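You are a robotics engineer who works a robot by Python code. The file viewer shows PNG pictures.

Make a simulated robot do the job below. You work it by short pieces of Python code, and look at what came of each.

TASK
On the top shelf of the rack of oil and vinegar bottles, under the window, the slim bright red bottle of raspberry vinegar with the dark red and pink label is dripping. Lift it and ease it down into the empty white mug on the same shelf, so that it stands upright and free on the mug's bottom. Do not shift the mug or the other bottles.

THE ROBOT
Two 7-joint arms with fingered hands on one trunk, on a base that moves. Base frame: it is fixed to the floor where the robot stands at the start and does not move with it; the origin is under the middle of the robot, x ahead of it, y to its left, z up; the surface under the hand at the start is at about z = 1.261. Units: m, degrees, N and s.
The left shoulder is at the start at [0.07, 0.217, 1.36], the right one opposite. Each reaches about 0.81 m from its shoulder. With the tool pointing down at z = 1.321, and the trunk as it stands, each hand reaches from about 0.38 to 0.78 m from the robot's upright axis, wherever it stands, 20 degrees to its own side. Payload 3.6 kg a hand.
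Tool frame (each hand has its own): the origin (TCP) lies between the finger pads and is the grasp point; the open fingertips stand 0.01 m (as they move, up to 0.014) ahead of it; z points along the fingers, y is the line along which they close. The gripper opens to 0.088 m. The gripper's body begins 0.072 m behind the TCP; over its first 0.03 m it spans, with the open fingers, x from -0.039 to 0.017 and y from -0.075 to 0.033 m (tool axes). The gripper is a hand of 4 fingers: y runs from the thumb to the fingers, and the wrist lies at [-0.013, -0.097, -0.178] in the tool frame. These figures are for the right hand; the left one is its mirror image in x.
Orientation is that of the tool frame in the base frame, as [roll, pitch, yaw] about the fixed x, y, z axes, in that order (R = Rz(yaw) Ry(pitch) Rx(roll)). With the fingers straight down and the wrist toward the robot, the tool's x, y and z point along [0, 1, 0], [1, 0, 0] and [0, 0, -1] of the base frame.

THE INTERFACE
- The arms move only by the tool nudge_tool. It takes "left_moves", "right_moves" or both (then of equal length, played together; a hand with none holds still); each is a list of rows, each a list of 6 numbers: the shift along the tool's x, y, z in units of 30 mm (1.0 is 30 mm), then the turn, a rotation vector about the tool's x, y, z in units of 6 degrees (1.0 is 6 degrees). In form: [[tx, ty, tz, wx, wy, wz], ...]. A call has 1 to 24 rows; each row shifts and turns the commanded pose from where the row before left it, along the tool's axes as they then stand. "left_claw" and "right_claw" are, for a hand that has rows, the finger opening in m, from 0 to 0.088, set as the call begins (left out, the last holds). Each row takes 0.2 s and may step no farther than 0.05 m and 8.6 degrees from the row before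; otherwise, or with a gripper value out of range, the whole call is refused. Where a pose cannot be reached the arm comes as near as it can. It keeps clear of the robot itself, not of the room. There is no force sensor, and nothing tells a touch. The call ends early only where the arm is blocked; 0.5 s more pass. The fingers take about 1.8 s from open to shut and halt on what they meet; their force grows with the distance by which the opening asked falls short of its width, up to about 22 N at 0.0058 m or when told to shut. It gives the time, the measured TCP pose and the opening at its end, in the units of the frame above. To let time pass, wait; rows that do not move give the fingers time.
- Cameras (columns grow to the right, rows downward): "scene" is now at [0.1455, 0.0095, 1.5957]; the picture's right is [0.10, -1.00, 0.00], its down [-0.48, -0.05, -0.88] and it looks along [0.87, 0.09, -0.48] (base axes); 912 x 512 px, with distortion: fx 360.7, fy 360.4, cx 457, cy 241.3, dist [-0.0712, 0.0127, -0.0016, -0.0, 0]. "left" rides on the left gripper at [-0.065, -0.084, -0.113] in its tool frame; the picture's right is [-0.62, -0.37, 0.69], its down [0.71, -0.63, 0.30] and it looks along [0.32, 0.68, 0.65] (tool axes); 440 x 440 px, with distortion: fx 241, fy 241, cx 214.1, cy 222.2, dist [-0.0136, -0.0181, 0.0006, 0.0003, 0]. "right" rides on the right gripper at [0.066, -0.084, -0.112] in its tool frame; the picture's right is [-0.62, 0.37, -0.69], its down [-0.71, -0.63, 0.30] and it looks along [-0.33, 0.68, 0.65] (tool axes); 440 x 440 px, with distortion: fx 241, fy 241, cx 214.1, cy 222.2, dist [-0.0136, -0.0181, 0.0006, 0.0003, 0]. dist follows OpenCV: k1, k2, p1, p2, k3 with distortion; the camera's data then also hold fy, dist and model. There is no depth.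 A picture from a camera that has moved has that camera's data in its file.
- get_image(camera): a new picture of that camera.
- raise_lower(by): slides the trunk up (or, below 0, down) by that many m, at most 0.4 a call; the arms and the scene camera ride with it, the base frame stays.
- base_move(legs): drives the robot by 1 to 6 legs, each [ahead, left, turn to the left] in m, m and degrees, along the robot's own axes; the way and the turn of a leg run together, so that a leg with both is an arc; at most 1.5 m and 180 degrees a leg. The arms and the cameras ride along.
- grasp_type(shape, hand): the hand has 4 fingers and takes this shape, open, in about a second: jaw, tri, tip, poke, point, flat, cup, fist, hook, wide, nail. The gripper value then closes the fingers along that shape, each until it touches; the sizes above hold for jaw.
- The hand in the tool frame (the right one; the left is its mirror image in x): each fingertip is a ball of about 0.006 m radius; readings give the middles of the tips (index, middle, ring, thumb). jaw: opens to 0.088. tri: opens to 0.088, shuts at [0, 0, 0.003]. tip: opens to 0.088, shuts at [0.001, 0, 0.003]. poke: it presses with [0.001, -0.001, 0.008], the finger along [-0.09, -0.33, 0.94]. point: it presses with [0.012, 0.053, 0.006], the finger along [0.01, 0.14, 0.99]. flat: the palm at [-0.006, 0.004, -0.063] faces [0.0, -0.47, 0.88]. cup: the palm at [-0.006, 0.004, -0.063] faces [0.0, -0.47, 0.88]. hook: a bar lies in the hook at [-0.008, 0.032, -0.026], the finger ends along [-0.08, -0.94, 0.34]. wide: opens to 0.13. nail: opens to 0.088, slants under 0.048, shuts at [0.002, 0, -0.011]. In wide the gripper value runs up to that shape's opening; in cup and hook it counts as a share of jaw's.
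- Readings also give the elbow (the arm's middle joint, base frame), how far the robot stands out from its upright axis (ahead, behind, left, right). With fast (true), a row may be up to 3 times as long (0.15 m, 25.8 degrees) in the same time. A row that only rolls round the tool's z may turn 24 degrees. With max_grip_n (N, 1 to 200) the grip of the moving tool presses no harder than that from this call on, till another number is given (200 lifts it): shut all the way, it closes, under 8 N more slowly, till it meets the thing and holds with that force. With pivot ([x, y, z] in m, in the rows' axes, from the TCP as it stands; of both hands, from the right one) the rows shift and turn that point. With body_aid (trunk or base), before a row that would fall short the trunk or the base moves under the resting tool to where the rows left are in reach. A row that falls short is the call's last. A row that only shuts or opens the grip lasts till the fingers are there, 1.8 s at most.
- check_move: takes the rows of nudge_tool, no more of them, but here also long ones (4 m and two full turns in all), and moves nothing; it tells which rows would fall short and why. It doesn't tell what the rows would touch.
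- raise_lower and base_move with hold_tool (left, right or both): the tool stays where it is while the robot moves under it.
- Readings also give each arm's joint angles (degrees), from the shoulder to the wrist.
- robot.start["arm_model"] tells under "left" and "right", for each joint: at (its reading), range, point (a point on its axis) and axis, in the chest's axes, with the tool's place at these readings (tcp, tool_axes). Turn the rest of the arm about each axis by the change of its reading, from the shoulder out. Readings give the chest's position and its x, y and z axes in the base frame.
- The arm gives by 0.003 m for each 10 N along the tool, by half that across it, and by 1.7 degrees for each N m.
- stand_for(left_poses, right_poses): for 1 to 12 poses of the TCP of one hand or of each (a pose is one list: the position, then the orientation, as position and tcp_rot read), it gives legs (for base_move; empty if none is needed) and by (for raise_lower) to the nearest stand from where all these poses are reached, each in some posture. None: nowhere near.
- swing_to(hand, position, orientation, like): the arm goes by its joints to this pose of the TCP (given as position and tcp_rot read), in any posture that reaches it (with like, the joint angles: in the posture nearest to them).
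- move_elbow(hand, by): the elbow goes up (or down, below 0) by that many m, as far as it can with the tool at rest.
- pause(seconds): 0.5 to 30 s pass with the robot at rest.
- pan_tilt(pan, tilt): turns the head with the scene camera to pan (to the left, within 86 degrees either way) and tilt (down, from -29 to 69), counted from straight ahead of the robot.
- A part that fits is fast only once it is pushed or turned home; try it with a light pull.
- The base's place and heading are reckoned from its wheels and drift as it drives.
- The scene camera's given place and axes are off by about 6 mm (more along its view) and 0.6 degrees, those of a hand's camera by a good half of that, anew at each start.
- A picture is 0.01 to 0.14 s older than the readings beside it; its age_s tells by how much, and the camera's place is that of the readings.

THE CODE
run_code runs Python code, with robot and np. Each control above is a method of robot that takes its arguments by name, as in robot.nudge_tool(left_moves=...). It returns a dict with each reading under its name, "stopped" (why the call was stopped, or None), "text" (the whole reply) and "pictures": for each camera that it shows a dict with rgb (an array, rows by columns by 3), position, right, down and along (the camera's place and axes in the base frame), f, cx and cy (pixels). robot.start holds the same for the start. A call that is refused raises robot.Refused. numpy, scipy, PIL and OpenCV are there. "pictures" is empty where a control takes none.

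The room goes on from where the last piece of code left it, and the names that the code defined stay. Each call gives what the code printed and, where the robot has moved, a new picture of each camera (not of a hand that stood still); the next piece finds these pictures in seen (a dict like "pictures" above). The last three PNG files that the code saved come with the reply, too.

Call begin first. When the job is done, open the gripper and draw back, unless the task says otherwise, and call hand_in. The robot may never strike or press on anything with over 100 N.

Request:
begin()

```text
The code runs in /workdir/runs/start0.
time_s: 0.0
left_position: [0.4157, 0.2771, 1.6053]
left_tcp_rot: [-179.9, 0.0, 90.2]
left_grip_width: 0.0876
left_shape: jaw
left_fingertips: [[-0.0052, 0.0491, 0.0016], [0.0091, 0.0506, 0.0034], [0.0224, 0.05, 0.001], [-0.0009, -0.0501, 0.0009]]
left_joint angles: [-4.4, 133.9, 51.3, 80.6, 120.9, -95.3, 24.8]
left_elbow: [0.106, 0.4005, 1.567]
right_position: [0.5468, -0.1572, 1.5813]
right_tcp_rot: [-179.8, -0.1, 89.9]
right_grip_width: 0.0878
right_shape: jaw
right_fingertips: [[0.0052, 0.049, 0.0024], [-0.0085, 0.0496, 0.0031], [-0.0239, 0.0502, 0.0002], [0.0001, -0.0501, 0.0012]]
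right_joint angles: [117.5, 20.2, -51.6, 58.0, 62.0, -113.6, 28.9]
right_elbow: [0.2989, -0.291, 1.4998]
trunk travel left (down, up): [-0.85, 0.09]
robot x, y, heading: [-0.0002, 0.0024, -0.2]
stands out: [0.611, 0.321, 0.477, 0.374]
chest position: [0.0002, 0.0001, 1.3598]
chest axes: [[1.0, 0.0, 0.0001], [0.0, 1.0, 0.0], [-0.0001, 0.0, 1.0]]
head pan, tilt: [5.7, 28.8]
at 0 s; pictures: scene, right, left
```

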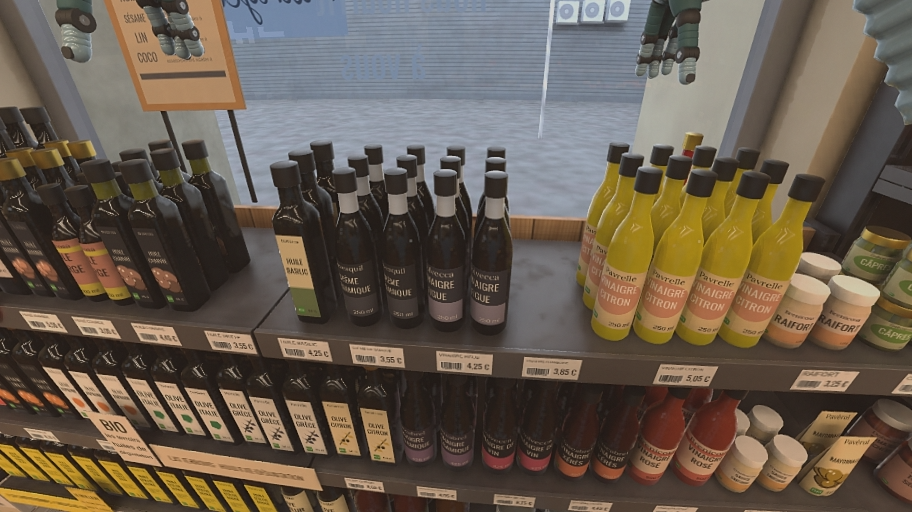

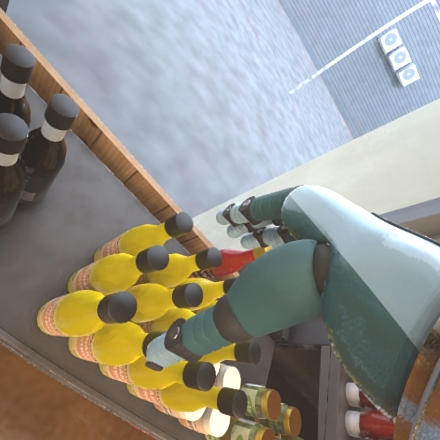

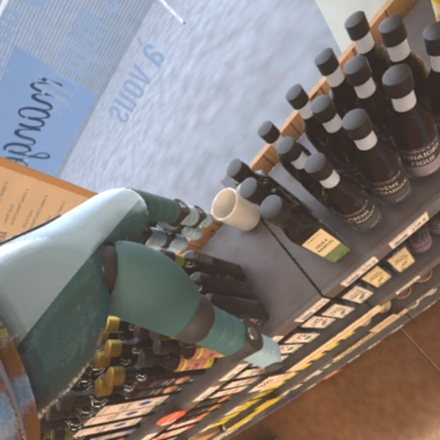

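```python
from PIL import Image
import cv2, json
S=robot.start
print(S.keys())
for k,p in S['pictures'].items():
    print(k,{a:(b if a!='rgb' else b.shape) for a,b in p.items()})
    Image.fromarray(p['rgb']).resize((p['rgb'].shape[1]*2,p['rgb'].shape[0]*2),Image.LANCZOS).save(f's_{k}.png')
print(S['arm_model'])
print(S['text'])
```

```text
dict_keys(['stopped', 'text', 'time_s', 'left_position', 'left_tcp_rot', 'left_grip_width', 'left_shape', 'left_fingertips', 'left_joint angles', 'left_elbow', 'right_position', 'right_tcp_rot', 'right_grip_width', 'right_shape', 'right_fingertips', 'right_joint angles', 'right_elbow', 'trunk travel left (down, up)', 'robot x, y, heading', 'stands out', 'chest position', 'chest axes', 'head pan, tilt', 'pictures', 'arm_model'])
scene {'position': array([0.1455, 0.0095, 1.5957]), 'right': array([ 0.0993, -0.9951,  0.    ]), 'down': array([-0.4795, -0.0479, -0.8763]), 'along': array([ 0.8719,  0.087 , -0.4818]), 'f': 360.7, 'cx': 457.0, 'cy': 241.3, 'fy': 360.4, 'dist': array([-0.0712,  0.0127, -0.0016, -0.    ,  0.    ]), 'model': 'radial', 'age_s': 0.042, 'rgb': (512, 912, 3)}
right {'position': array([ 0.4626, -0.0908,  1.6938]), 'right': array([ 0.3683, -0.6202,  0.6925]), 'down': array([-0.63  , -0.7143, -0.3047]), 'along': array([ 0.6837, -0.3241, -0.6538]), 'f': 241.0, 'cx': 214.1, 'cy': 222.2, 'fy': 241.0, 'dist': array([-0.0136, -0.0181,  0.0006,  0.0003,  0.    ]), 'model': 'radial', 'age_s': 0.033, 'rgb': (440, 440, 3)}
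left {'position': array([0.33  , 0.2112, 1.7185]), 'right': array([-0.367 , -0.6216, -0.6921]), 'down': array([-0.6303,  0.7132, -0.3063]), 'along': array([ 0.684 ,  0.3239, -0.6536]), 'f': 241.0, 'cx': 214.1, 'cy': 222.2, 'fy': 241.0, 'dist': array([-0.0136, -0.0181,  0.0006,  0.0003,  0.    ]), 'model': 'radial', 'age_s': 0.034, 'rgb': (440, 440, 3)}
{'left': {'at': [-4.44, 133.9, 51.35, 80.65, 120.89, -95.31, 24.84], 'range': [[-66.0, 170.0], [-23.0, 147.0], [-147.0, 147.0], [2.0, 144.0], [-164.0, 164.0], [-115.0, 115.0], [-172.0, 172.0]], 'point': [[0.0701, 0.1492, 0.0], [0.0701, 0.2172, 0.0], [0.0745, 0.2771, 0.0575], [0.1044, 0.4011, 0.2066], [0.1716, 0.3813, 0.2879], [0.3178, 0.2898, 0.4236], [0.351, 0.2898, 0.3797]], 'axis': [[0.0, -1.0, 0.0], [0.997, 0.0, -0.0775], [-0.0537, -0.7206, -0.6913], [0.7437, 0.4331, -0.5092], [-0.6662, 0.4172, -0.6181], [-0.3344, -0.908, -0.2524], [-0.602, -0.0003, 0.7985]], 'slides': [False, False, False, False, False, False, False], 'tcp': [0.4148, 0.2772, 0.2458], 'tool_axes': [[-0.0011, 1.0, -0.0005], [1.0, 0.0011, 0.0003], [0.0003, -0.0005, -1.0]]}, 'right': {'at': [117.5, 20.21, -51.61, 58.03, 61.95, -113.6, 28.86], 'range': [[-66.0, 170.0], [-23.0, 147.0], [-147.0, 147.0], [2.0, 144.0], [-164.0, 164.0], [-115.0, 115.0], [-172.0, 172.0]], 'point': [[0.0701, -0.1491, 0.0], [0.0701, -0.2172, 0.0], [0.1393, -0.2459, 0.036], [0.2995, -0.2915, 0.1398], [0.3622, -0.2658, 0.223], [0.4503, -0.169, 0.3992], [0.4833, -0.169, 0.3553]], 'axis': [[0.0, -1.0, 0.0], [0.4617, 0.0, -0.887], [0.8324, -0.3455, 0.4333], [-0.5522, -0.5827, 0.5962], [0.4012, 0.4411, 0.8028], [0.3853, -0.8764, 0.289], [0.6008, 0.0006, -0.7994]], 'slides': [False, False, False, False, False, False, False], 'tcp': [0.547, -0.1563, 0.2213], 'tool_axes': [[0.0006, 1.0, 0.0012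], [1.0, -0.0006, -0.0012], [-0.0012, 0.0012, -1.0]]}}
time_s: 0.0
left_position: [0.4157, 0.2771, 1.6053]
left_tcp_rot: [-179.9, 0.0, 90.2]
left_grip_width: 0.0876
left_shape: jaw
left_fingertips: [[-0.0052, 0.0491, 0.0016], [0.0091, 0.0506, 0.0034], [0.0224, 0.05, 0.001], [-0.0009, -0.0501, 0.0009]]
left_joint angles: [-4.4, 133.9, 51.3, 80.6, 120.9, -95.3, 24.8]
left_elbow: [0.106, 0.4005, 1.567]
right_position: [0.5468, -0.1572, 1.5813]
right_tcp_rot: [-179.8, -0.1, 89.9]
right_grip_width: 0.0878
right_shape: jaw
right_fingertips: [[0.0052, 0.049, 0.0024], [-0.0085, 0.0496, 0.0031], [-0.0239, 0.0502, 0.0002], [0.0001, -0.0501, 0.0012]]
right_joint angles: [117.5, 20.2, -51.6, 58.0, 62.0, -113.6, 28.9]
right_elbow: [0.2989, -0.291, 1.4998]
trunk travel left (down, up): [-0.85, 0.09]
robot x, y, heading: [-0.0002, 0.0024, -0.2]
stands out: [0.611, 0.321, 0.477, 0.374]
chest position: [0.0002, 0.0001, 1.3598]
chest axes: [[1.0, 0.0, 0.0001], [0.0, 1.0, 0.0], [-0.0001, 0.0, 1.0]]
head pan, tilt: [5.7, 28.8]
at 0 s; pictures: s_scene.png, s_right.png, s_left.png
```

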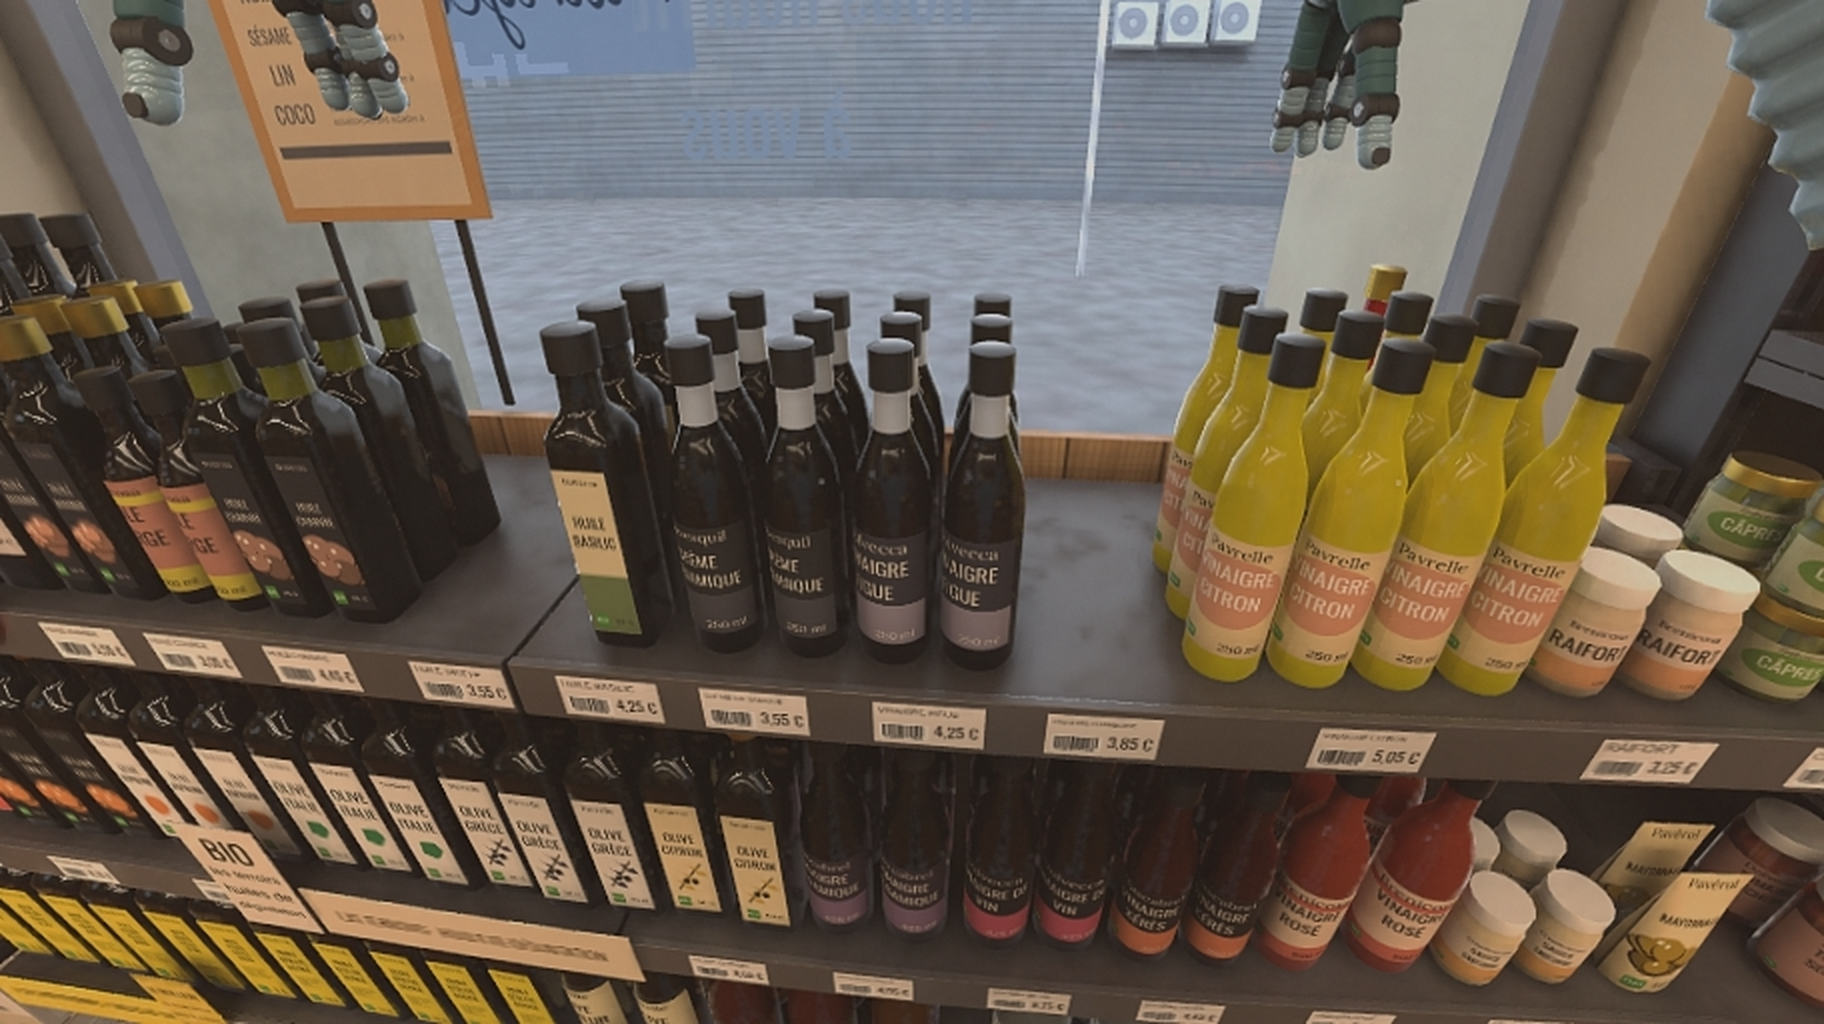

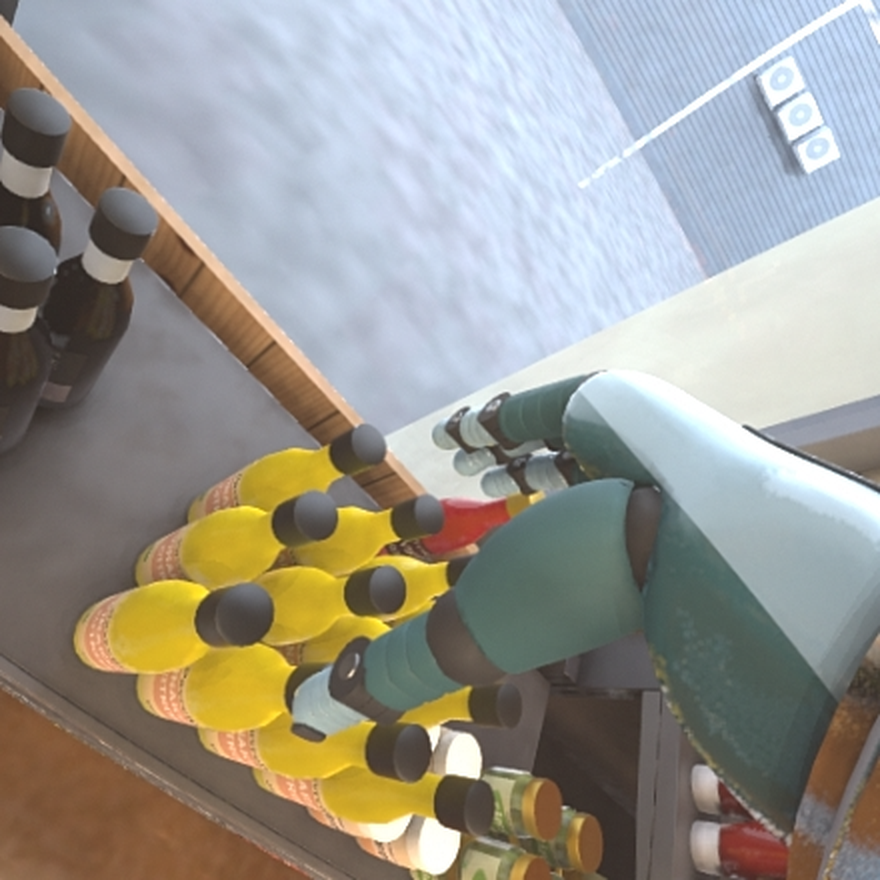

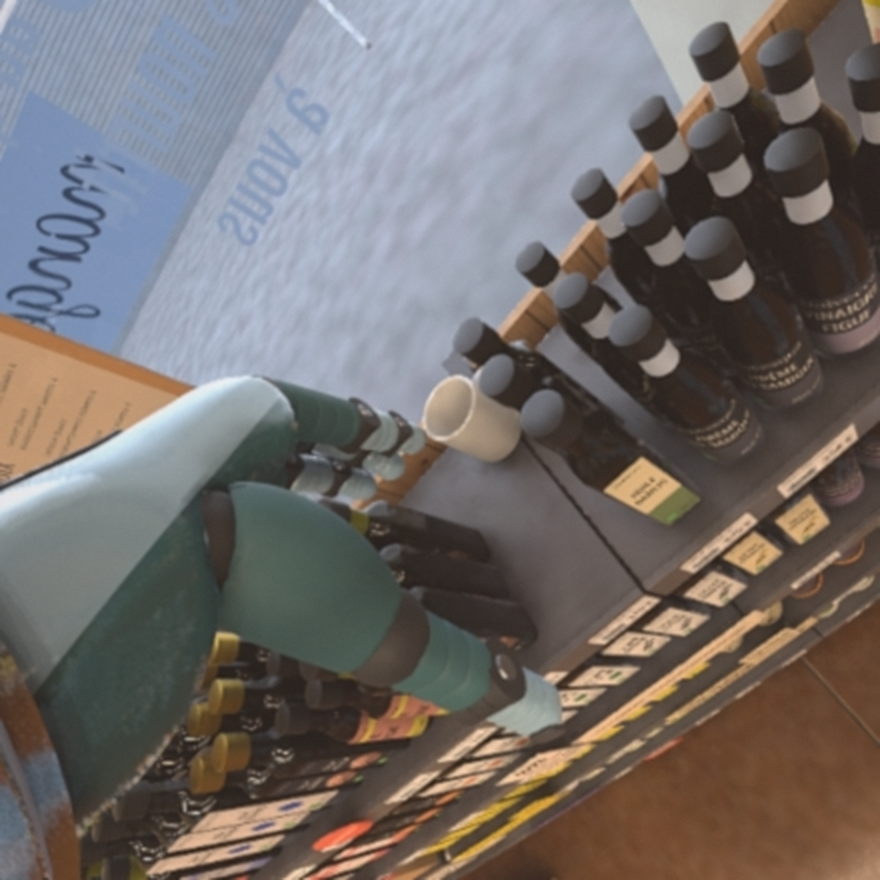

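```python
from scipy.spatial.transform import Rotation as Rot
np.set_printoptions(precision=4,suppress=True,linewidth=160)
def K_of(p): return np.array([[p['f'],0,p['cx']],[0,p.get('fy',p['f']),p['cy']],[0,0,1.]])
def Rc(p):
    M=np.stack([p['right'],p['down'],p['along']],1); u,_,v=np.linalg.svd(M); return u@v
def ray(p,u,v):
    n=cv2.undistortPointsIter(np.array([[[u,v]]],float),K_of(p),np.array(p['dist'],float),None,None,(3,50,1e-9))[0,0]
    d=Rc(p)@np.array([n[0],n[1],1.]); return np.array(p['position']),d/np.linalg.norm(d)
def proj(p,X):
    X=np.atleast_2d(X); Xc=(X-p['position'])@Rc(p)
    return cv2.projectPoints(Xc,np.zeros(3),np.zeros(3),K_of(p),np.array(p['dist'],float))[0][:,0]
def onz(p,u,v,z):
    o,d=ray(p,u,v); return o+d*(z-o[2])/d[2]
def tri(obs):
    A=np.zeros((3,3));b=np.zeros(3);rs=[]
    for p,u,v in obs:
        o,d=ray(p,u,v);M=np.eye(3)-np.outer(d,d);A+=M;b+=M@o;rs.append((o,M))
    X=np.linalg.solve(A,b); return X,np.array([np.linalg.norm(M@(X-o)) for o,M in rs])
def crop(p,u0,v0,u1,v1,s,name,grid=10,marks=None):
    im=Image.fromarray(p['rgb']).crop((u0,v0,u1,v1)).resize(((u1-u0)*s,(v1-v0)*s),Image.BICUBIC)
    a=np.array(im).copy()
    if grid:
        for u in range((u0//grid+1)*grid,u1,grid):
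            x=int((u-u0+.5)*s); cv2.line(a,(x,0),(x,8),(0,255,0),1); cv2.putText(a,str(u),(x-12,20),0,.36,(0,255,0),1)
        for v in range((v0//grid+1)*grid,v1,grid):
            y=int((v-v0+.5)*s); cv2.line(a,(0,y),(8,y),(0,255,0),1); cv2.putText(a,str(v),(10,y+4),0,.36,(0,255,0),1)
    if marks is not None:
        for m in marks:
            cv2.circle(a,(int((m[0]-u0+.5)*s),int((m[1]-v0+.5)*s)),1,(0,255,255),-1)
    Image.fromarray(a).save(name)
P0=S['pictures']; sc,rr,ll=P0['scene'],P0['right'],P0['left']
print('redcap',tri([(sc,694,134),(rr,270,248)]))
print('yellow front-left cap',tri([(sc,650,170),(rr,122,307)]))
print('yellow back-left cap',tri([(sc,619,145),(rr,184,222)]))
print('basil cap',tri([(sc,284,164),(ll,271,207)]))
print('basil back cap',tri([(sc,321,143),(ll,234,167)]))
print('dark cap',tri([(sc,496,174),(ll,431,31)]),tri([(sc,496,149),(rr,64,106)]))
for uv in [(257,330),(500,350),(800,367),(20,307)]: print('edge',onz(sc,*uv,1.261))
for uv in [(530,240),(260,227)]: print('back',onz(sc,*uv,1.261))
print('mug base',onz(ll,248,218,1.261), 'rim',onz(ll,225,204,1.355))
print('sign', [tri([(sc,246,108),(ll,96,192)])])
crop(ll,180,150,300,260,8,'a.png'); crop(rr,170,200,300,310,8,'b.png'); crop(sc,640,110,760,200,8,'c.png')
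```

```text
redcap (array([ 0.7505, -0.3125,  1.478 ]), array([0.0015, 0.0015]))
yellow front-left cap (array([ 0.529 , -0.1596,  1.4815]), array([0.0011, 0.0011]))
yellow back-left cap (array([ 0.6482, -0.1617,  1.4787]), array([0.0007, 0.0007]))
basil cap (array([0.5252, 0.2502, 1.4759]), array([0.0017, 0.0017]))
basil back cap (array([0.6341, 0.2527, 1.4745]), array([0., 0.]))
dark cap (array([0.5319, 0.0041, 1.4702]), array([0.001, 0.001])) (array([0.6417, 0.0068, 1.4701]), array([0.0018, 0.0018]))
edge [0.4754 0.3146 1.261 ]
edge [ 0.4755 -0.0116  1.261 ]
edge [ 0.4726 -0.3807  1.261 ]
edge [0.4715 0.7191 1.261 ]
back [ 0.7704 -0.0708  1.261 ]
back [0.7716 0.4919 1.261 ]
mug base [0.7248 0.3486 1.261 ] rim [0.7228 0.3441 1.355 ]
sign [(array([1.1584, 0.7061, 1.4608]), array([0.0232, 0.0232]))]
at 0 s; pictures: a.png, b.png, c.png
```

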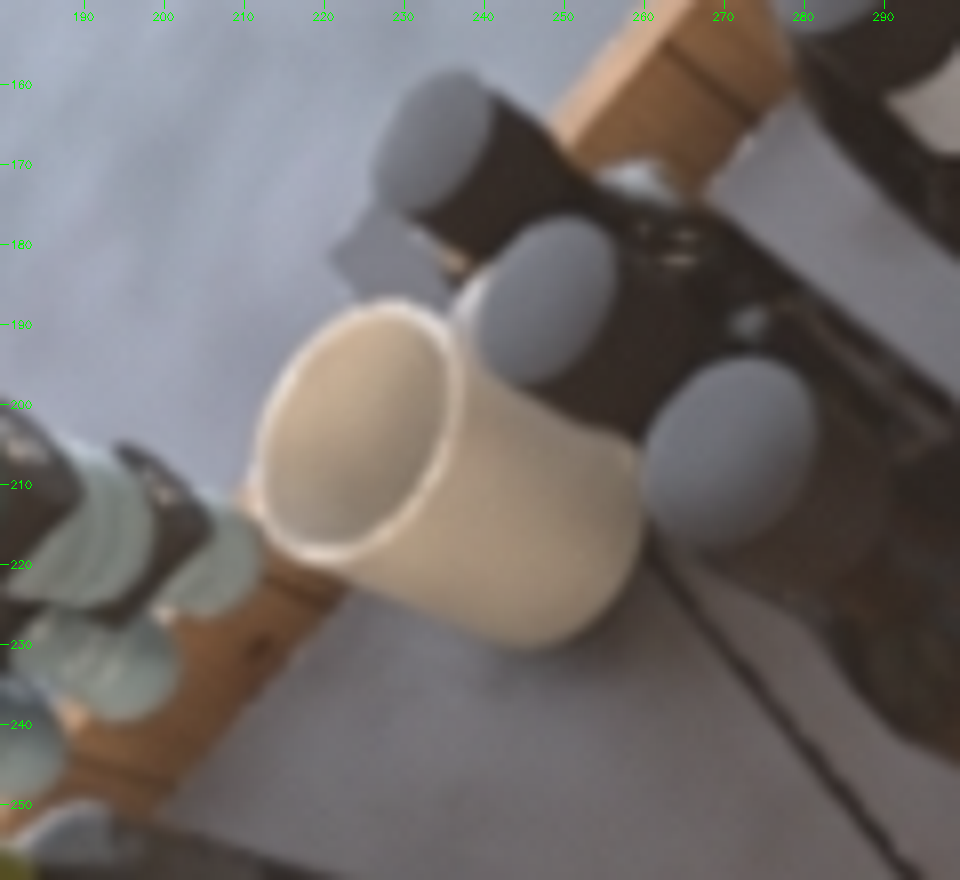

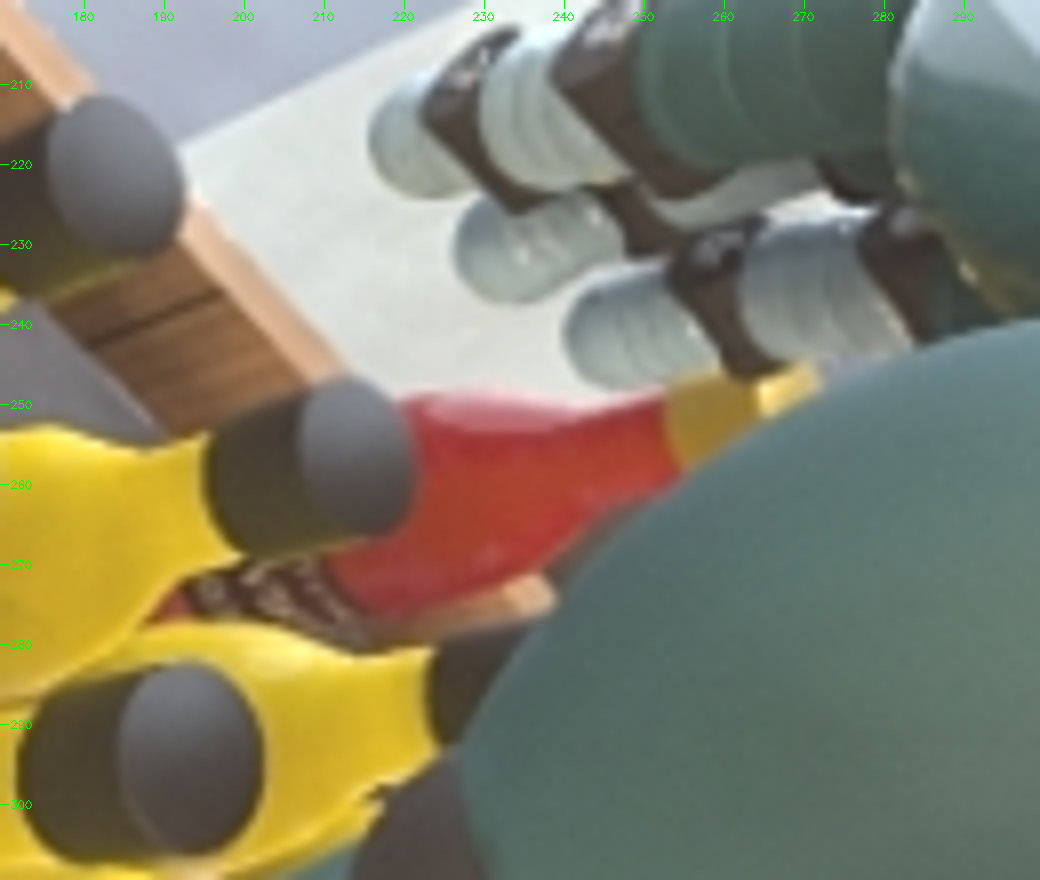

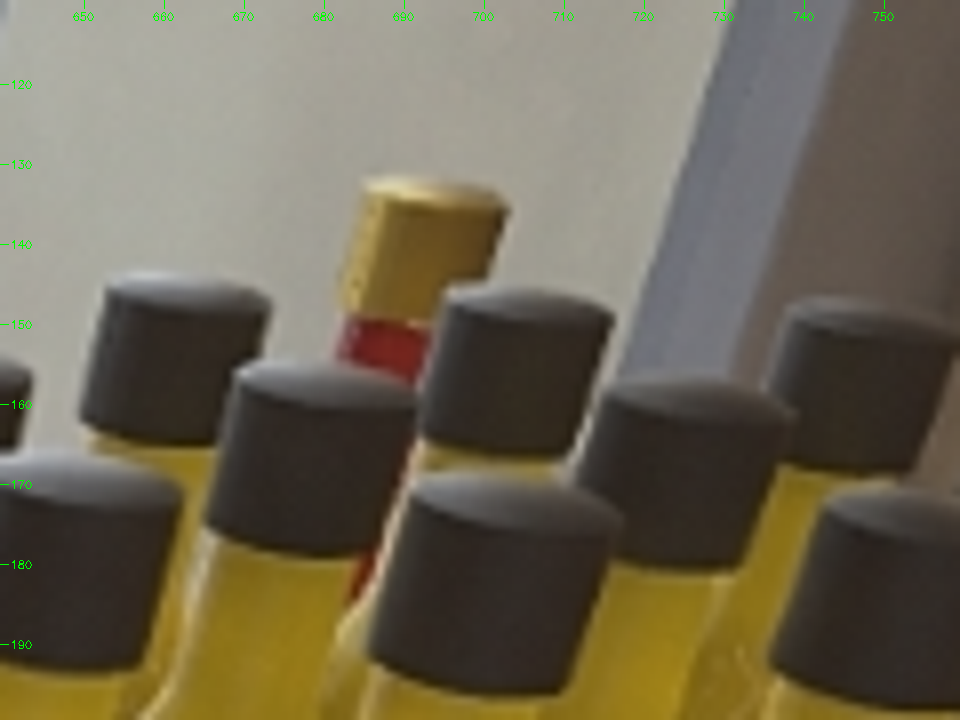

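```python
def show(r):
    for k in ['stopped','time_s','left_position','left_tcp_rot','right_position','right_tcp_rot','right_grip_width','right_joint angles','right_elbow','robot x, y, heading','chest position','stands out','trunk travel left (down, up)']:
        if k in r: print(k,r[k])
def pic(c): return robot.get_image(camera=c)['pictures'][c]
V={}
for nm,(pa,ti) in dict(down=(0,69),dl=(70,55),dr=(-70,55),upl=(35,0),upr=(-30,0)).items():
    r=robot.pan_tilt(pan=pa,tilt=ti); V[nm]=pic('scene')
Image.fromarray(np.vstack([V['dl']['rgb'],V['dr']['rgb']])).save('a.png')
Image.fromarray(V['down']['rgb']).save('b.png')
Image.fromarray(V['upl']['rgb']).save('c.png')
show(r)
```

```text
stopped None
time_s 9.9
left_position [0.4158, 0.2771, 1.6053]
left_tcp_rot [-179.9, 0.0, 90.2]
right_position [0.5469, -0.1572, 1.5812]
right_tcp_rot [-179.8, -0.1, 89.9]
right_grip_width 0.0878
right_joint angles [117.5, 20.2, -51.6, 58.0, 62.0, -113.6, 28.9]
right_elbow [0.2989, -0.291, 1.4998]
robot x, y, heading [-0.0002, 0.0024, -0.2]
chest position [0.0003, 0.0001, 1.3598]
stands out [0.611, 0.321, 0.477, 0.374]
trunk travel left (down, up) [-0.85, 0.09]
at 10 s; pictures: scene, a.png, b.png, c.png
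```

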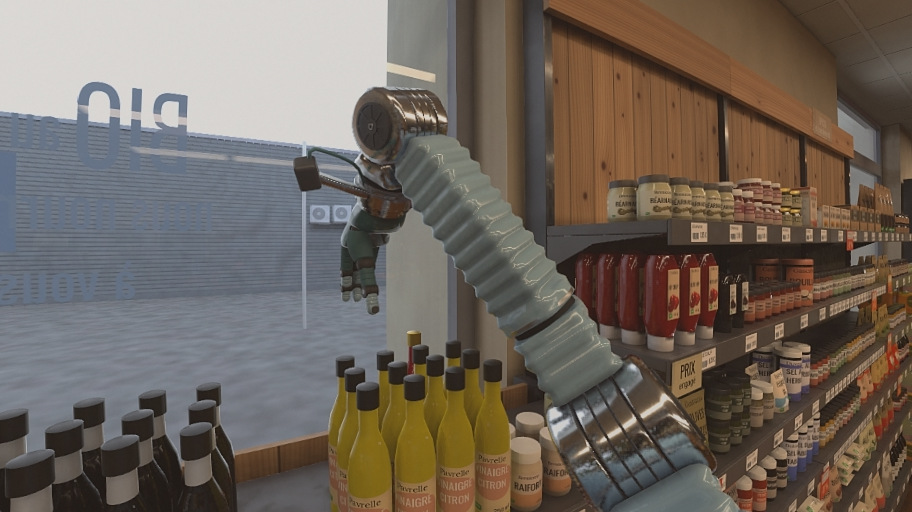

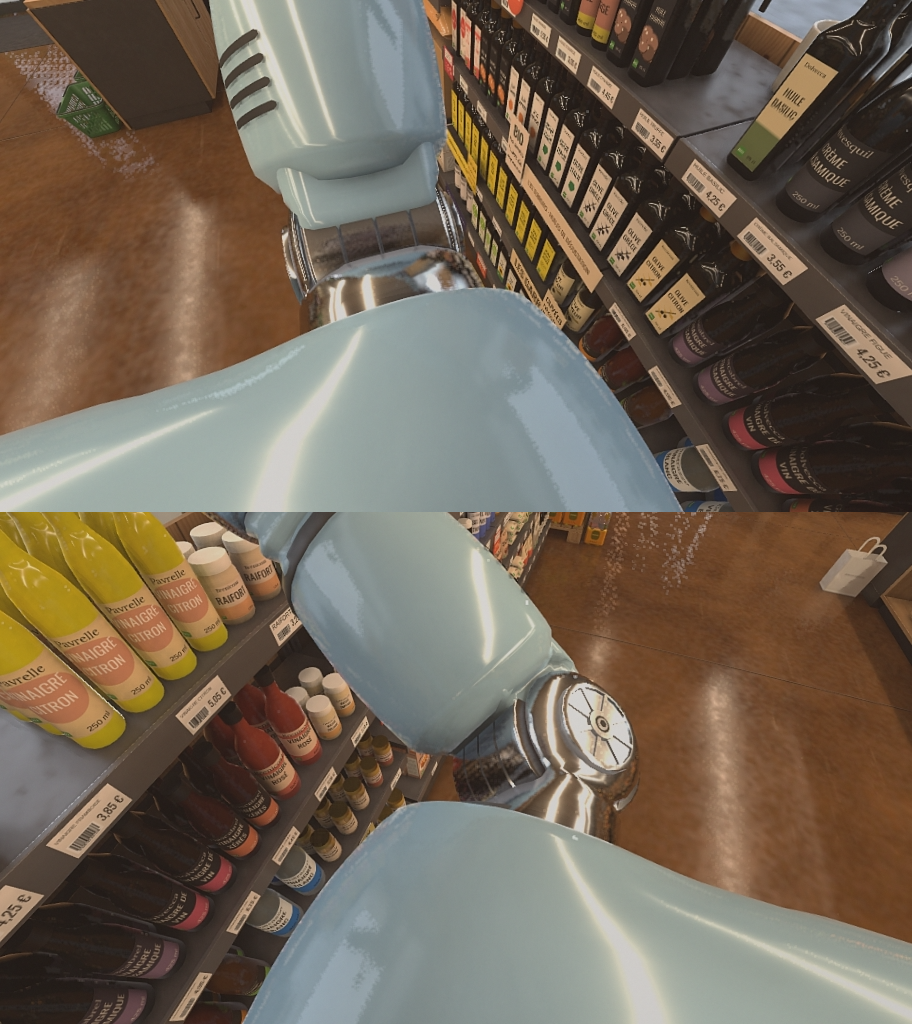

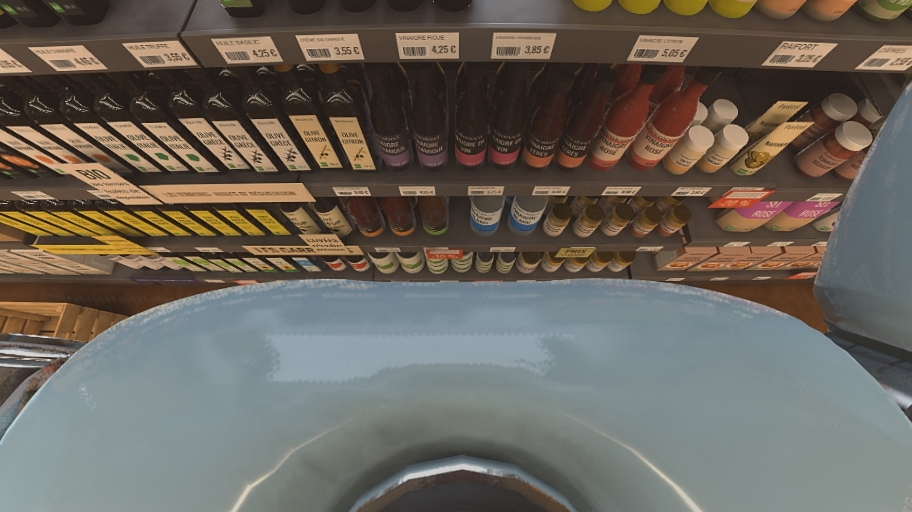

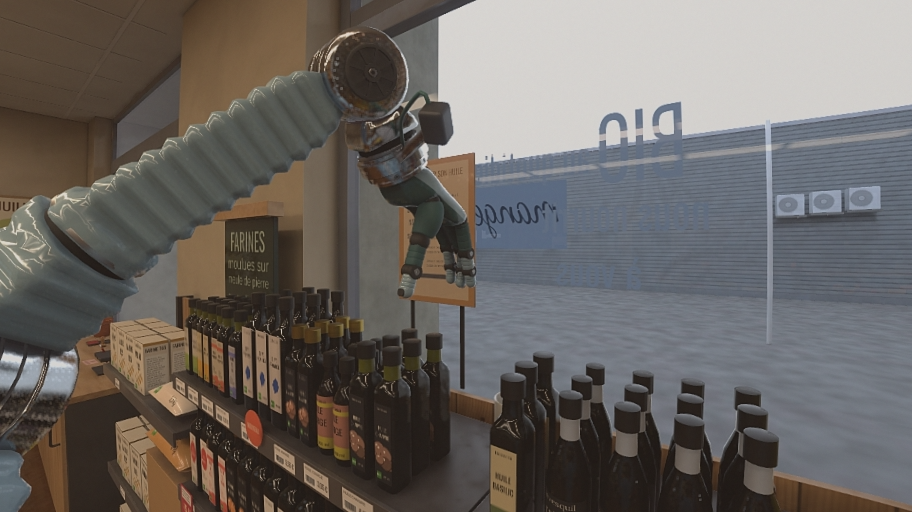

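```python
p=V['down']; print(p['position'])
for uv in [(0,303),(68,303),(125,316),(0,333),(100,335)]:
    print(uv,[onz(p,*uv,z) for z in (0,0.15,0.3)])
for uv in [(150,281),(700,281),(20,280)]: print('plinth',onz(p,*uv,0),onz(p,*uv,0.1))
print('sign',tri([(sc,246,108),(V['upl'],475,306)]))
def onx(p,u,v,x):
    o,d=ray(p,u,v); return o+d*(x-o[0])/d[0]
for x in (0.78,0.82,0.86): print(x,onx(V['upl'],475,306,x),onx(V['upl'],475,153,x),onx(V['upl'],463,388,x))
crop(p,0,230,230,380,4,'a.png',grid=20)
dn=[180,0,90]
for nm,ps in dict(pick=[[0.745,-0.31,1.46]+dn,[0.745,-0.31,1.62]+dn],pickhi=[[0.745,-0.31,1.46]+dn,[0.745,-0.31,1.72]+dn],place=[[0.724,0.345,1.46]+dn,[0.724,0.345,1.6]+dn]).items():
    print(nm,robot.stand_for(right_poses=ps))
```

```text
[0.1078 0.0001 1.5397]
(0, 303) [array([0.3873, 2.1444, 0.    ]), array([0.3601, 1.9355, 0.15  ]), array([0.3328, 1.7266, 0.3   ])]
(68, 303) [array([0.3943, 1.7953, 0.    ]), array([0.3664, 1.6205, 0.15  ]), array([0.3384, 1.4456, 0.3   ])]
(125, 316) [array([0.3418, 1.4882, 0.    ]), array([0.319 , 1.3432, 0.15  ]), array([0.2962, 1.1982, 0.3   ])]
(0, 333) [array([0.2505, 2.0783, 0.    ]), array([0.2366, 1.8759, 0.15  ]), array([0.2227, 1.6734, 0.3   ])]
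(100, 335) [array([0.255, 1.582, 0.   ]), array([0.2406, 1.4279, 0.15  ]), array([0.2263, 1.2738, 0.3   ])]
plinth [ 0.5052  1.4153 -0.    ] [0.4794 1.3234 0.1   ]
plinth [ 0.5103 -1.1009  0.    ] [ 0.4841 -1.0294  0.1   ]
plinth [0.4996 2.0929 0.    ] [0.4742 1.957  0.1   ]
sign (array([0.8341, 0.4977, 1.4942]), array([0.0011, 0.0011]))
0.78 [0.78   0.4629 1.5065] [0.78   0.4629 1.8334] [0.78   0.4936 1.3207]
0.82 [0.82   0.4879 1.498 ] [0.82   0.4879 1.845 ] [0.82   0.5205 1.3007]
0.86 [0.86   0.513  1.4895] [0.86   0.513  1.8566] [0.86   0.5475 1.2808]
pick {'stopped': None, 'text': 'legs: [[0.075, -0.225, 0.0], [0.0, 0.0, 60.0]]\nby: 0.0', 'legs': [[0.075, -0.225, 0.0], [0.0, 0.0, 60.0]], 'by': 0.0, 'pictures': {}}
pickhi {'stopped': None, 'text': 'legs: None\nby: None', 'legs': None, 'by': None, 'pictures': {}}
place {'stopped': None, 'text': 'legs: [[0.075, 0.3, 0.0], [0.0, 0.0, 60.0]]\nby: 0.0', 'legs': [[0.075, 0.3, 0.0], [0.0, 0.0, 60.0]], 'by': 0.0, 'pictures': {}}
at 10 s; pictures: scene, a.png
```

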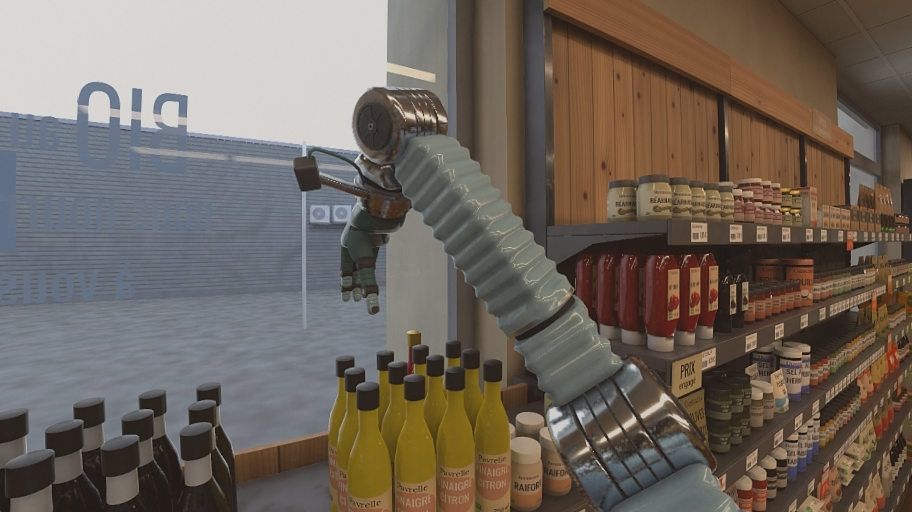

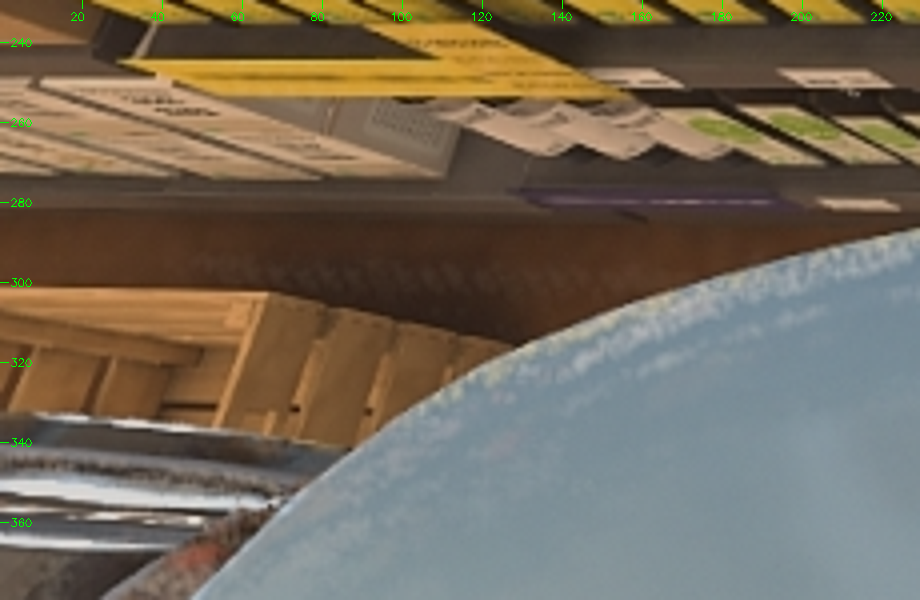

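```python
from scipy.optimize import least_squares
AM=S['arm_model']
def fk(h,q,full=False):
    m=AM[h];R=np.eye(3);t=np.zeros(3);pts=[]
    for i in range(7):
        p=np.array(m['point'][i]);a=np.array(m['axis'][i]);a=a/np.linalg.norm(a)
        pts.append(R@p+t)
        Ri=Rot.from_rotvec(a*np.radians(q[i]-m['at'][i])).as_matrix()
        t=R@(p-Ri@p)+t;R=R@Ri
    P=R@np.array(m['tcp'])+t;Rt=R@np.array(m['tool_axes']).T
    return (P,Rt,np.array(pts)) if full else (P,Rt)
def ik(h,P,Rt,q0,elb=None):
    rg=np.array(AM[h]['range'])
    def f(q):
        p,R,pts=fk(h,q,True)
        e=[(p-P)*1000,Rot.from_matrix(R@Rt.T).as_rotvec()*300,(q-q0)*0.003]
        if elb is not None: e.append([(pts[3][2]-elb)*10])
        return np.concatenate(e)
    s=least_squares(f,np.clip(q0,rg[:,0]+2.1,rg[:,1]-2.1),bounds=(rg[:,0]+2,rg[:,1]-2),max_nfev=60)
    return s.x,np.linalg.norm(s.fun[:6])
def E(rpy): return Rot.from_euler('xyz',rpy,degrees=True).as_matrix()
Rdn=E([180,0,90])
def Rg(yaw,tilt):
    # tilt about tool y (closing line stays level), yaw about vertical
    return Rot.from_euler('z',yaw,degrees=True).as_matrix()@Rdn@Rot.from_euler('y',tilt,degrees=True).as_matrix()
q0=np.array(AM['right']['at'])
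for yaw,tilt in [(0,0),(-20,15),(-35,25),(-45,30),(-55,40),(-60,50),(30,-20),(45,-30)]:
    R=Rg(yaw,tilt); print(yaw,tilt,'z',R[:,2],'wrist',R@[-0.013,-0.097,-0.178])
    for z in (1.46,1.6,1.66,1.72):
        q,e=ik('right',np.array([0.745-0.08,-0.25,z-1.45]),R,q0,elb=0.12)
        print('   ',z,round(e,1),q.round(0),fk('right',q,True)[2][3]+[0.08,0,1.45])
```

```text
0 0 z [ 0. -0. -1.] wrist [-0.097 -0.013  0.178]
    1.46 0.0 [105.  40. -81.  67.  77. -79.  26.] [ 0.3704 -0.3753  1.5146]
    1.6 0.0 [113.  14. -43.  26.  45. -95.   4.] [ 0.3934 -0.2648  1.5774]
    1.66 24.9 [125.   9. -60.  11.  61. -91.   1.] [ 0.3691 -0.2372  1.6213]
    1.72 57.0 [129.   9. -59.  11.  59. -92.   1.] [ 0.3558 -0.2361  1.6372]
-20 15 z [ 0.0885  0.2432 -0.9659] wrist [-0.1112 -0.0219  0.1686]
    1.46 0.0 [ 120.   44. -105.   73.   89.  -67.   54.] [ 0.3427 -0.391   1.5519]
    1.6 0.0 [114.  26. -65.  42.  67. -91.  37.] [ 0.3833 -0.3144  1.5676]
    1.66 11.6 [124.  10. -54.  11.  54. -90.  24.] [ 0.3687 -0.2418  1.6211]
    1.72 43.6 [129.  10. -54.  11.  54. -91.  25.] [ 0.3554 -0.2404  1.6371]
-35 25 z [ 0.2424  0.3462 -0.9063] wrist [-0.1294 -0.0156  0.1558]
    1.46 0.1 [ 96.  47. -70.  80.  63. -80.  74.] [ 0.3557 -0.403   1.4804]
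    1.6 0.0 [114.  33. -71.  55.  69. -88.  62.] [ 0.3715 -0.3466  1.5592]
    1.66 0.0 [114.  13. -31.  30.  30. -97.  45.] [ 0.3892 -0.2669  1.5843]
    1.72 25.0 [129.   9. -58.  11.  55. -89.  42.] [ 0.3552 -0.2384  1.6376]
-45 30 z [ 0.3536  0.3536 -0.866 ] wrist [-0.1395 -0.0023  0.1477]
    1.46 0.1 [108.  50. -88.  85.  67. -74.  91.] [ 0.3402 -0.4113  1.5124]
    1.6 0.0 [111.  35. -68.  62.  62. -90.  75.] [ 0.3719 -0.3544  1.5482]
    1.66 0.0 [113.  21. -47.  43.  42. -97.  63.] [ 0.3885 -0.2956  1.5714]
    1.72 13.6 [130.   8. -60.  11.  52. -88.  53.] [ 0.3553 -0.2329  1.6379]
-55 40 z [ 0.5265  0.3687 -0.766 ] wrist [-0.1575  0.0081  0.128 ]
    1.46 0.1 [ 126.   51. -114.   92.   68.  -64.  116.] [ 0.316  -0.415   1.5552]
    1.6 0.1 [105.  39. -62.  72.  52. -90.  92.] [ 0.3715 -0.3697  1.5236]
    1.66 0.0 [110.  29. -54.  58.  46. -94.  83.] [ 0.3834 -0.3299  1.5527]
    1.72 0.0 [117.  11. -27.  33.  17. -95.  67.] [ 0.3842 -0.2552  1.5964]
-60 50 z [ 0.6634  0.383  -0.6428] wrist [-0.1738  0.0116  0.1045]
    1.46 0.0 [ 96.  56. -79.  98.  46. -73. 122.] [ 0.3269 -0.4311  1.4755]
    1.6 0.0 [ 98.  41. -55.  82.  45. -88. 103.] [ 0.3697 -0.3826  1.4963]
    1.66 0.0 [107.  35. -56.  70.  45. -90.  97.] [ 0.3764 -0.3563  1.5344]
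    1.72 0.0 [113.  24. -47.  52.  37. -92.  87.] [ 0.3839 -0.3097  1.5703]
30 -20 z [ 0.171  -0.2962 -0.9397] wrist [-0.1083 -0.0064  0.1717]
    1.46 0.1 [100.  42. -74.  72.  73. -76.  -7.] [ 0.3694 -0.3823  1.4983]
    1.6 0.0 [114.  23. -62.  40.  67. -89. -23.] [ 0.3879 -0.3013  1.5685]
    1.66 13.7 [127.   9. -74.  11.  78. -87. -34.] [ 0.3689 -0.2347  1.6218]
    1.72 45.9 [132.   9. -81.  11.  85. -87. -34.] [ 0.3555 -0.2337  1.6377]
45 -30 z [ 0.3536 -0.3536 -0.866 ] wrist [-0.1236 -0.0136  0.1607]
    1.46 0.0 [ 123.   46. -110.   78.   95.  -56.  -22.] [ 0.3332 -0.3978  1.5576]
    1.6 0.0 [116.  32. -74.  51.  81. -81. -34.] [ 0.3724 -0.3382  1.5667]
    1.66 0.0 [121.  12. -46.  20.  56. -88. -50.] [ 0.3765 -0.2554  1.6081]
    1.72 30.6 [131.  10. -77.  11.  85. -85. -51.] [ 0.3552 -0.2373  1.6377]
at 10 s; pictures: none, as the robot has not moved
```

```python
LAST={}
def upd(r):
    LAST.update({k:v for k,v in r.items() if k!='pictures'}); return r
def pose(h): return np.array(LAST[h+'_position']),E(LAST[h+'_tcp_rot'])
def rows_to(P0,R0,P1,R1,step=0.02,astep=4,ease=True):
    d=np.array(P1)-P0; w=Rot.from_matrix(R0.T@R1).as_rotvec()
    n=int(max(1,np.ceil(np.linalg.norm(d)/step),np.ceil(np.degrees(np.linalg.norm(w))/astep)))
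    if ease and n>=3:
        ws=np.array([0.35,0.7]+[1]*(n-1)+[0.7,0.35])
    else: ws=np.ones(n)
    ws=ws/ws.sum(); rows=[];R=R0.copy()
    for a in ws:
        rows.append(list(R.T@(d*a)/0.03)+list(np.degrees(w*a)/6)); R=R@Rot.from_rotvec(w*a).as_matrix()
    return [[float(x) for x in r] for r in rows]
def go(h,P,R=None,step=0.02,astep=4,check=True,**kw):
    P0,R0=pose(h); R=R0 if R is None else R
    rows=rows_to(P0,R0,np.array(P,float),R,step,astep)
    for i in range(0,len(rows),24):
        r=upd(robot.nudge_tool(**{h+'_moves':rows[i:i+24]},**kw))
        if r['stopped']: print('STOPPED',r['stopped']);break
    p,Rn=pose(h); print(h,'at',p,'err',(p-P)*1000,'ang',np.degrees(np.linalg.norm(Rot.from_matrix(Rn@R.T).as_rotvec())).round(2),'elbow',r[h+'_elbow'],'chest',r['chest position'])
    return r
def chk(h,P,R=None):
    P0,R0=pose(h); R=R0 if R is None else R
    print(robot.check_move(**{h+'_moves':rows_to(P0,R0,np.array(P,float),R,0.04,7,False)})['text'])
r=upd(robot.raise_lower(by=0.085)); r=upd(robot.pan_tilt(pan=0,tilt=28)); show(r)
V['hi']=pic('scene');V['hiL']=pic('left');V['hiR']=pic('right')
```

```text
stopped None
time_s 12.8
left_position [0.4141, 0.2774, 1.6905]
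left_tcp_rot [180.0, 0.0, 90.2]
right_position [0.5454, -0.1563, 1.6669]
right_tcp_rot [-179.9, -0.1, 89.9]
right_grip_width 0.0878
right_joint angles [117.6, 20.1, -51.6, 57.7, 61.9, -113.6, 28.7]
right_elbow [0.2996, -0.289, 1.5869]
robot x, y, heading [-0.0002, 0.0024, -0.2]
chest position [-0.0007, 0.0, 1.4438]
stands out [0.61, 0.321, 0.476, 0.373]
trunk travel left (down, up) [-0.935, 0.005]
at 13 s; pictures: scene, right, left
```

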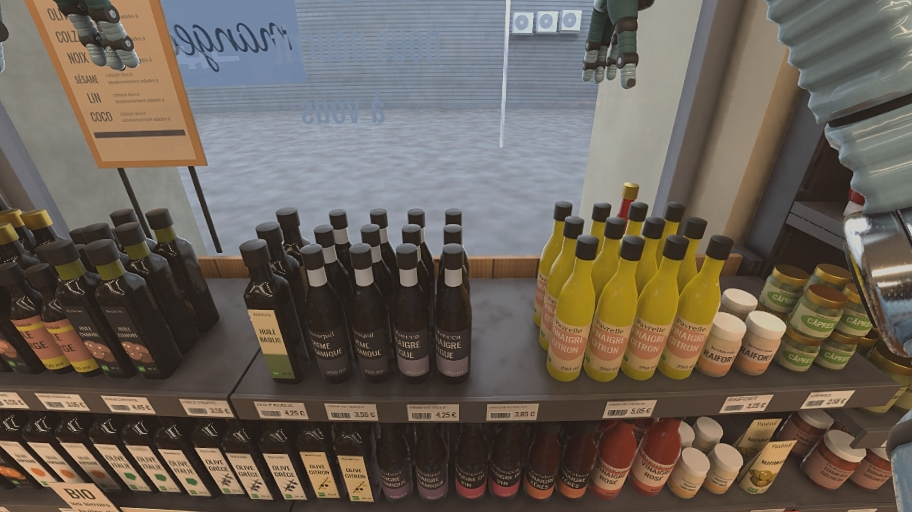

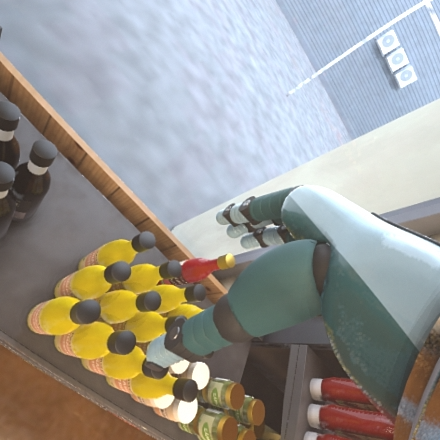

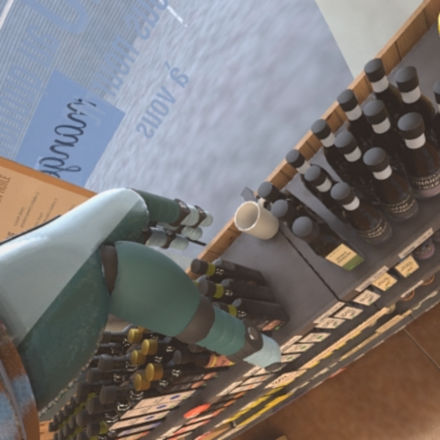

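```python
r=upd(robot.base_move(legs=[[0.08,-0.03,0]])); show(r)
chk('left',[0.58,0.36,1.60],Rdn); chk('right',[0.63,-0.29,1.60],Rdn)
```

```text
stopped None
time_s 15.1
left_position [0.4984, 0.2446, 1.6918]
left_tcp_rot [-179.9, -0.1, 90.1]
right_position [0.63, -0.1887, 1.6659]
right_tcp_rot [-179.8, -0.2, 89.8]
right_grip_width 0.0878
right_joint angles [117.6, 20.1, -51.6, 57.7, 61.8, -113.6, 28.7]
right_elbow [0.3805, -0.321, 1.5869]
robot x, y, heading [0.0788, -0.0281, -0.1]
chest position [0.0832, -0.0316, 1.4441]
stands out [0.613, 0.32, 0.474, 0.375]
trunk travel left (down, up) [-0.934, 0.006]
every row is in reach
left fingertips at the last pose, as now bent (base frame): [[0.628, 0.357, 1.597], [0.629, 0.371, 1.596], [0.629, 0.385, 1.599], [0.529, 0.362, 1.598]]
every row is in reach
right fingertips at the last pose, as now bent (base frame): [[0.678, -0.283, 1.599], [0.679, -0.297, 1.598], [0.679, -0.311, 1.601], [0.579, -0.288, 1.599]]
at 15 s; pictures: scene, right, left
```

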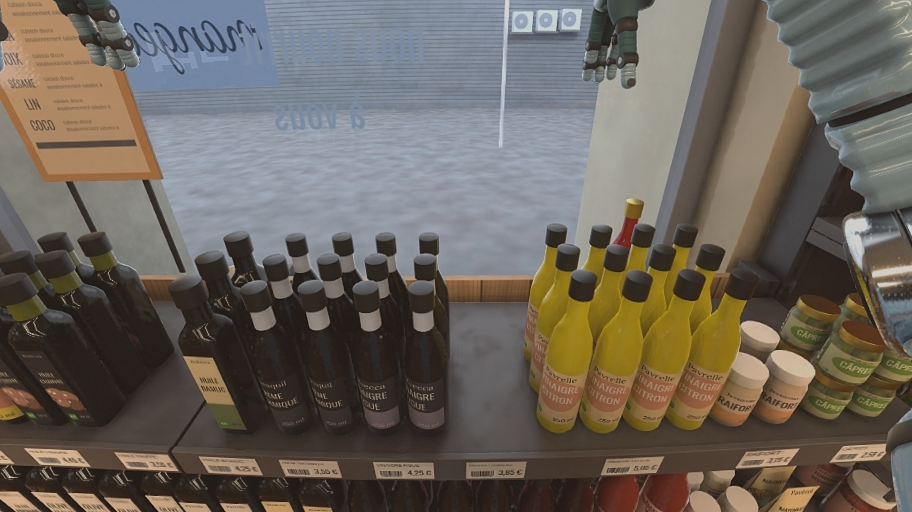

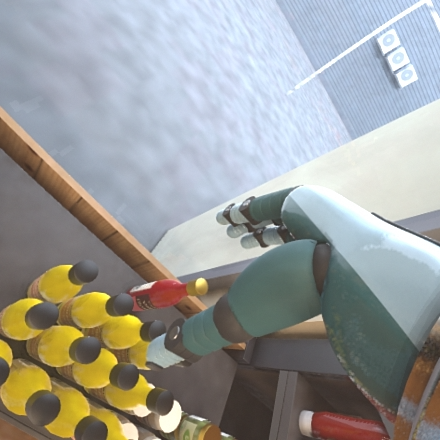

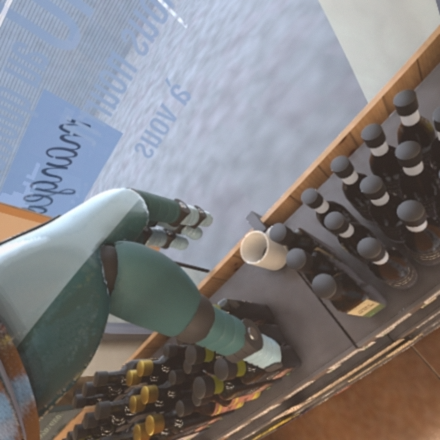

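```python
V['s1']=seen['scene'];V['r1']=seen['right'];V['l1']=seen['left']
go('left',[0.60,0.36,1.60],Rdn); go('right',[0.70,-0.29,1.59],Rdn)
V['l2']=pic('left');V['r2']=pic('right');V['s2']=pic('scene')
crop(V['l2'],200,150,360,310,6,'a.png'); crop(V['r2'],90,190,250,350,6,'b.png')
```

```text
left at [0.5993 0.3643 1.598 ] err [-0.7  4.3 -2. ] ang 0.14 elbow [0.2216, 0.3999, 1.6108] chest [0.0815, -0.0302, 1.4439]
right at [ 0.6992 -0.2895  1.5912] err [-0.8  0.5  1.2] ang 0.28 elbow [0.3835, -0.3731, 1.5419] chest [0.0822, -0.0289, 1.4458]
at 21 s; pictures: scene, right, left, a.png, b.png
```

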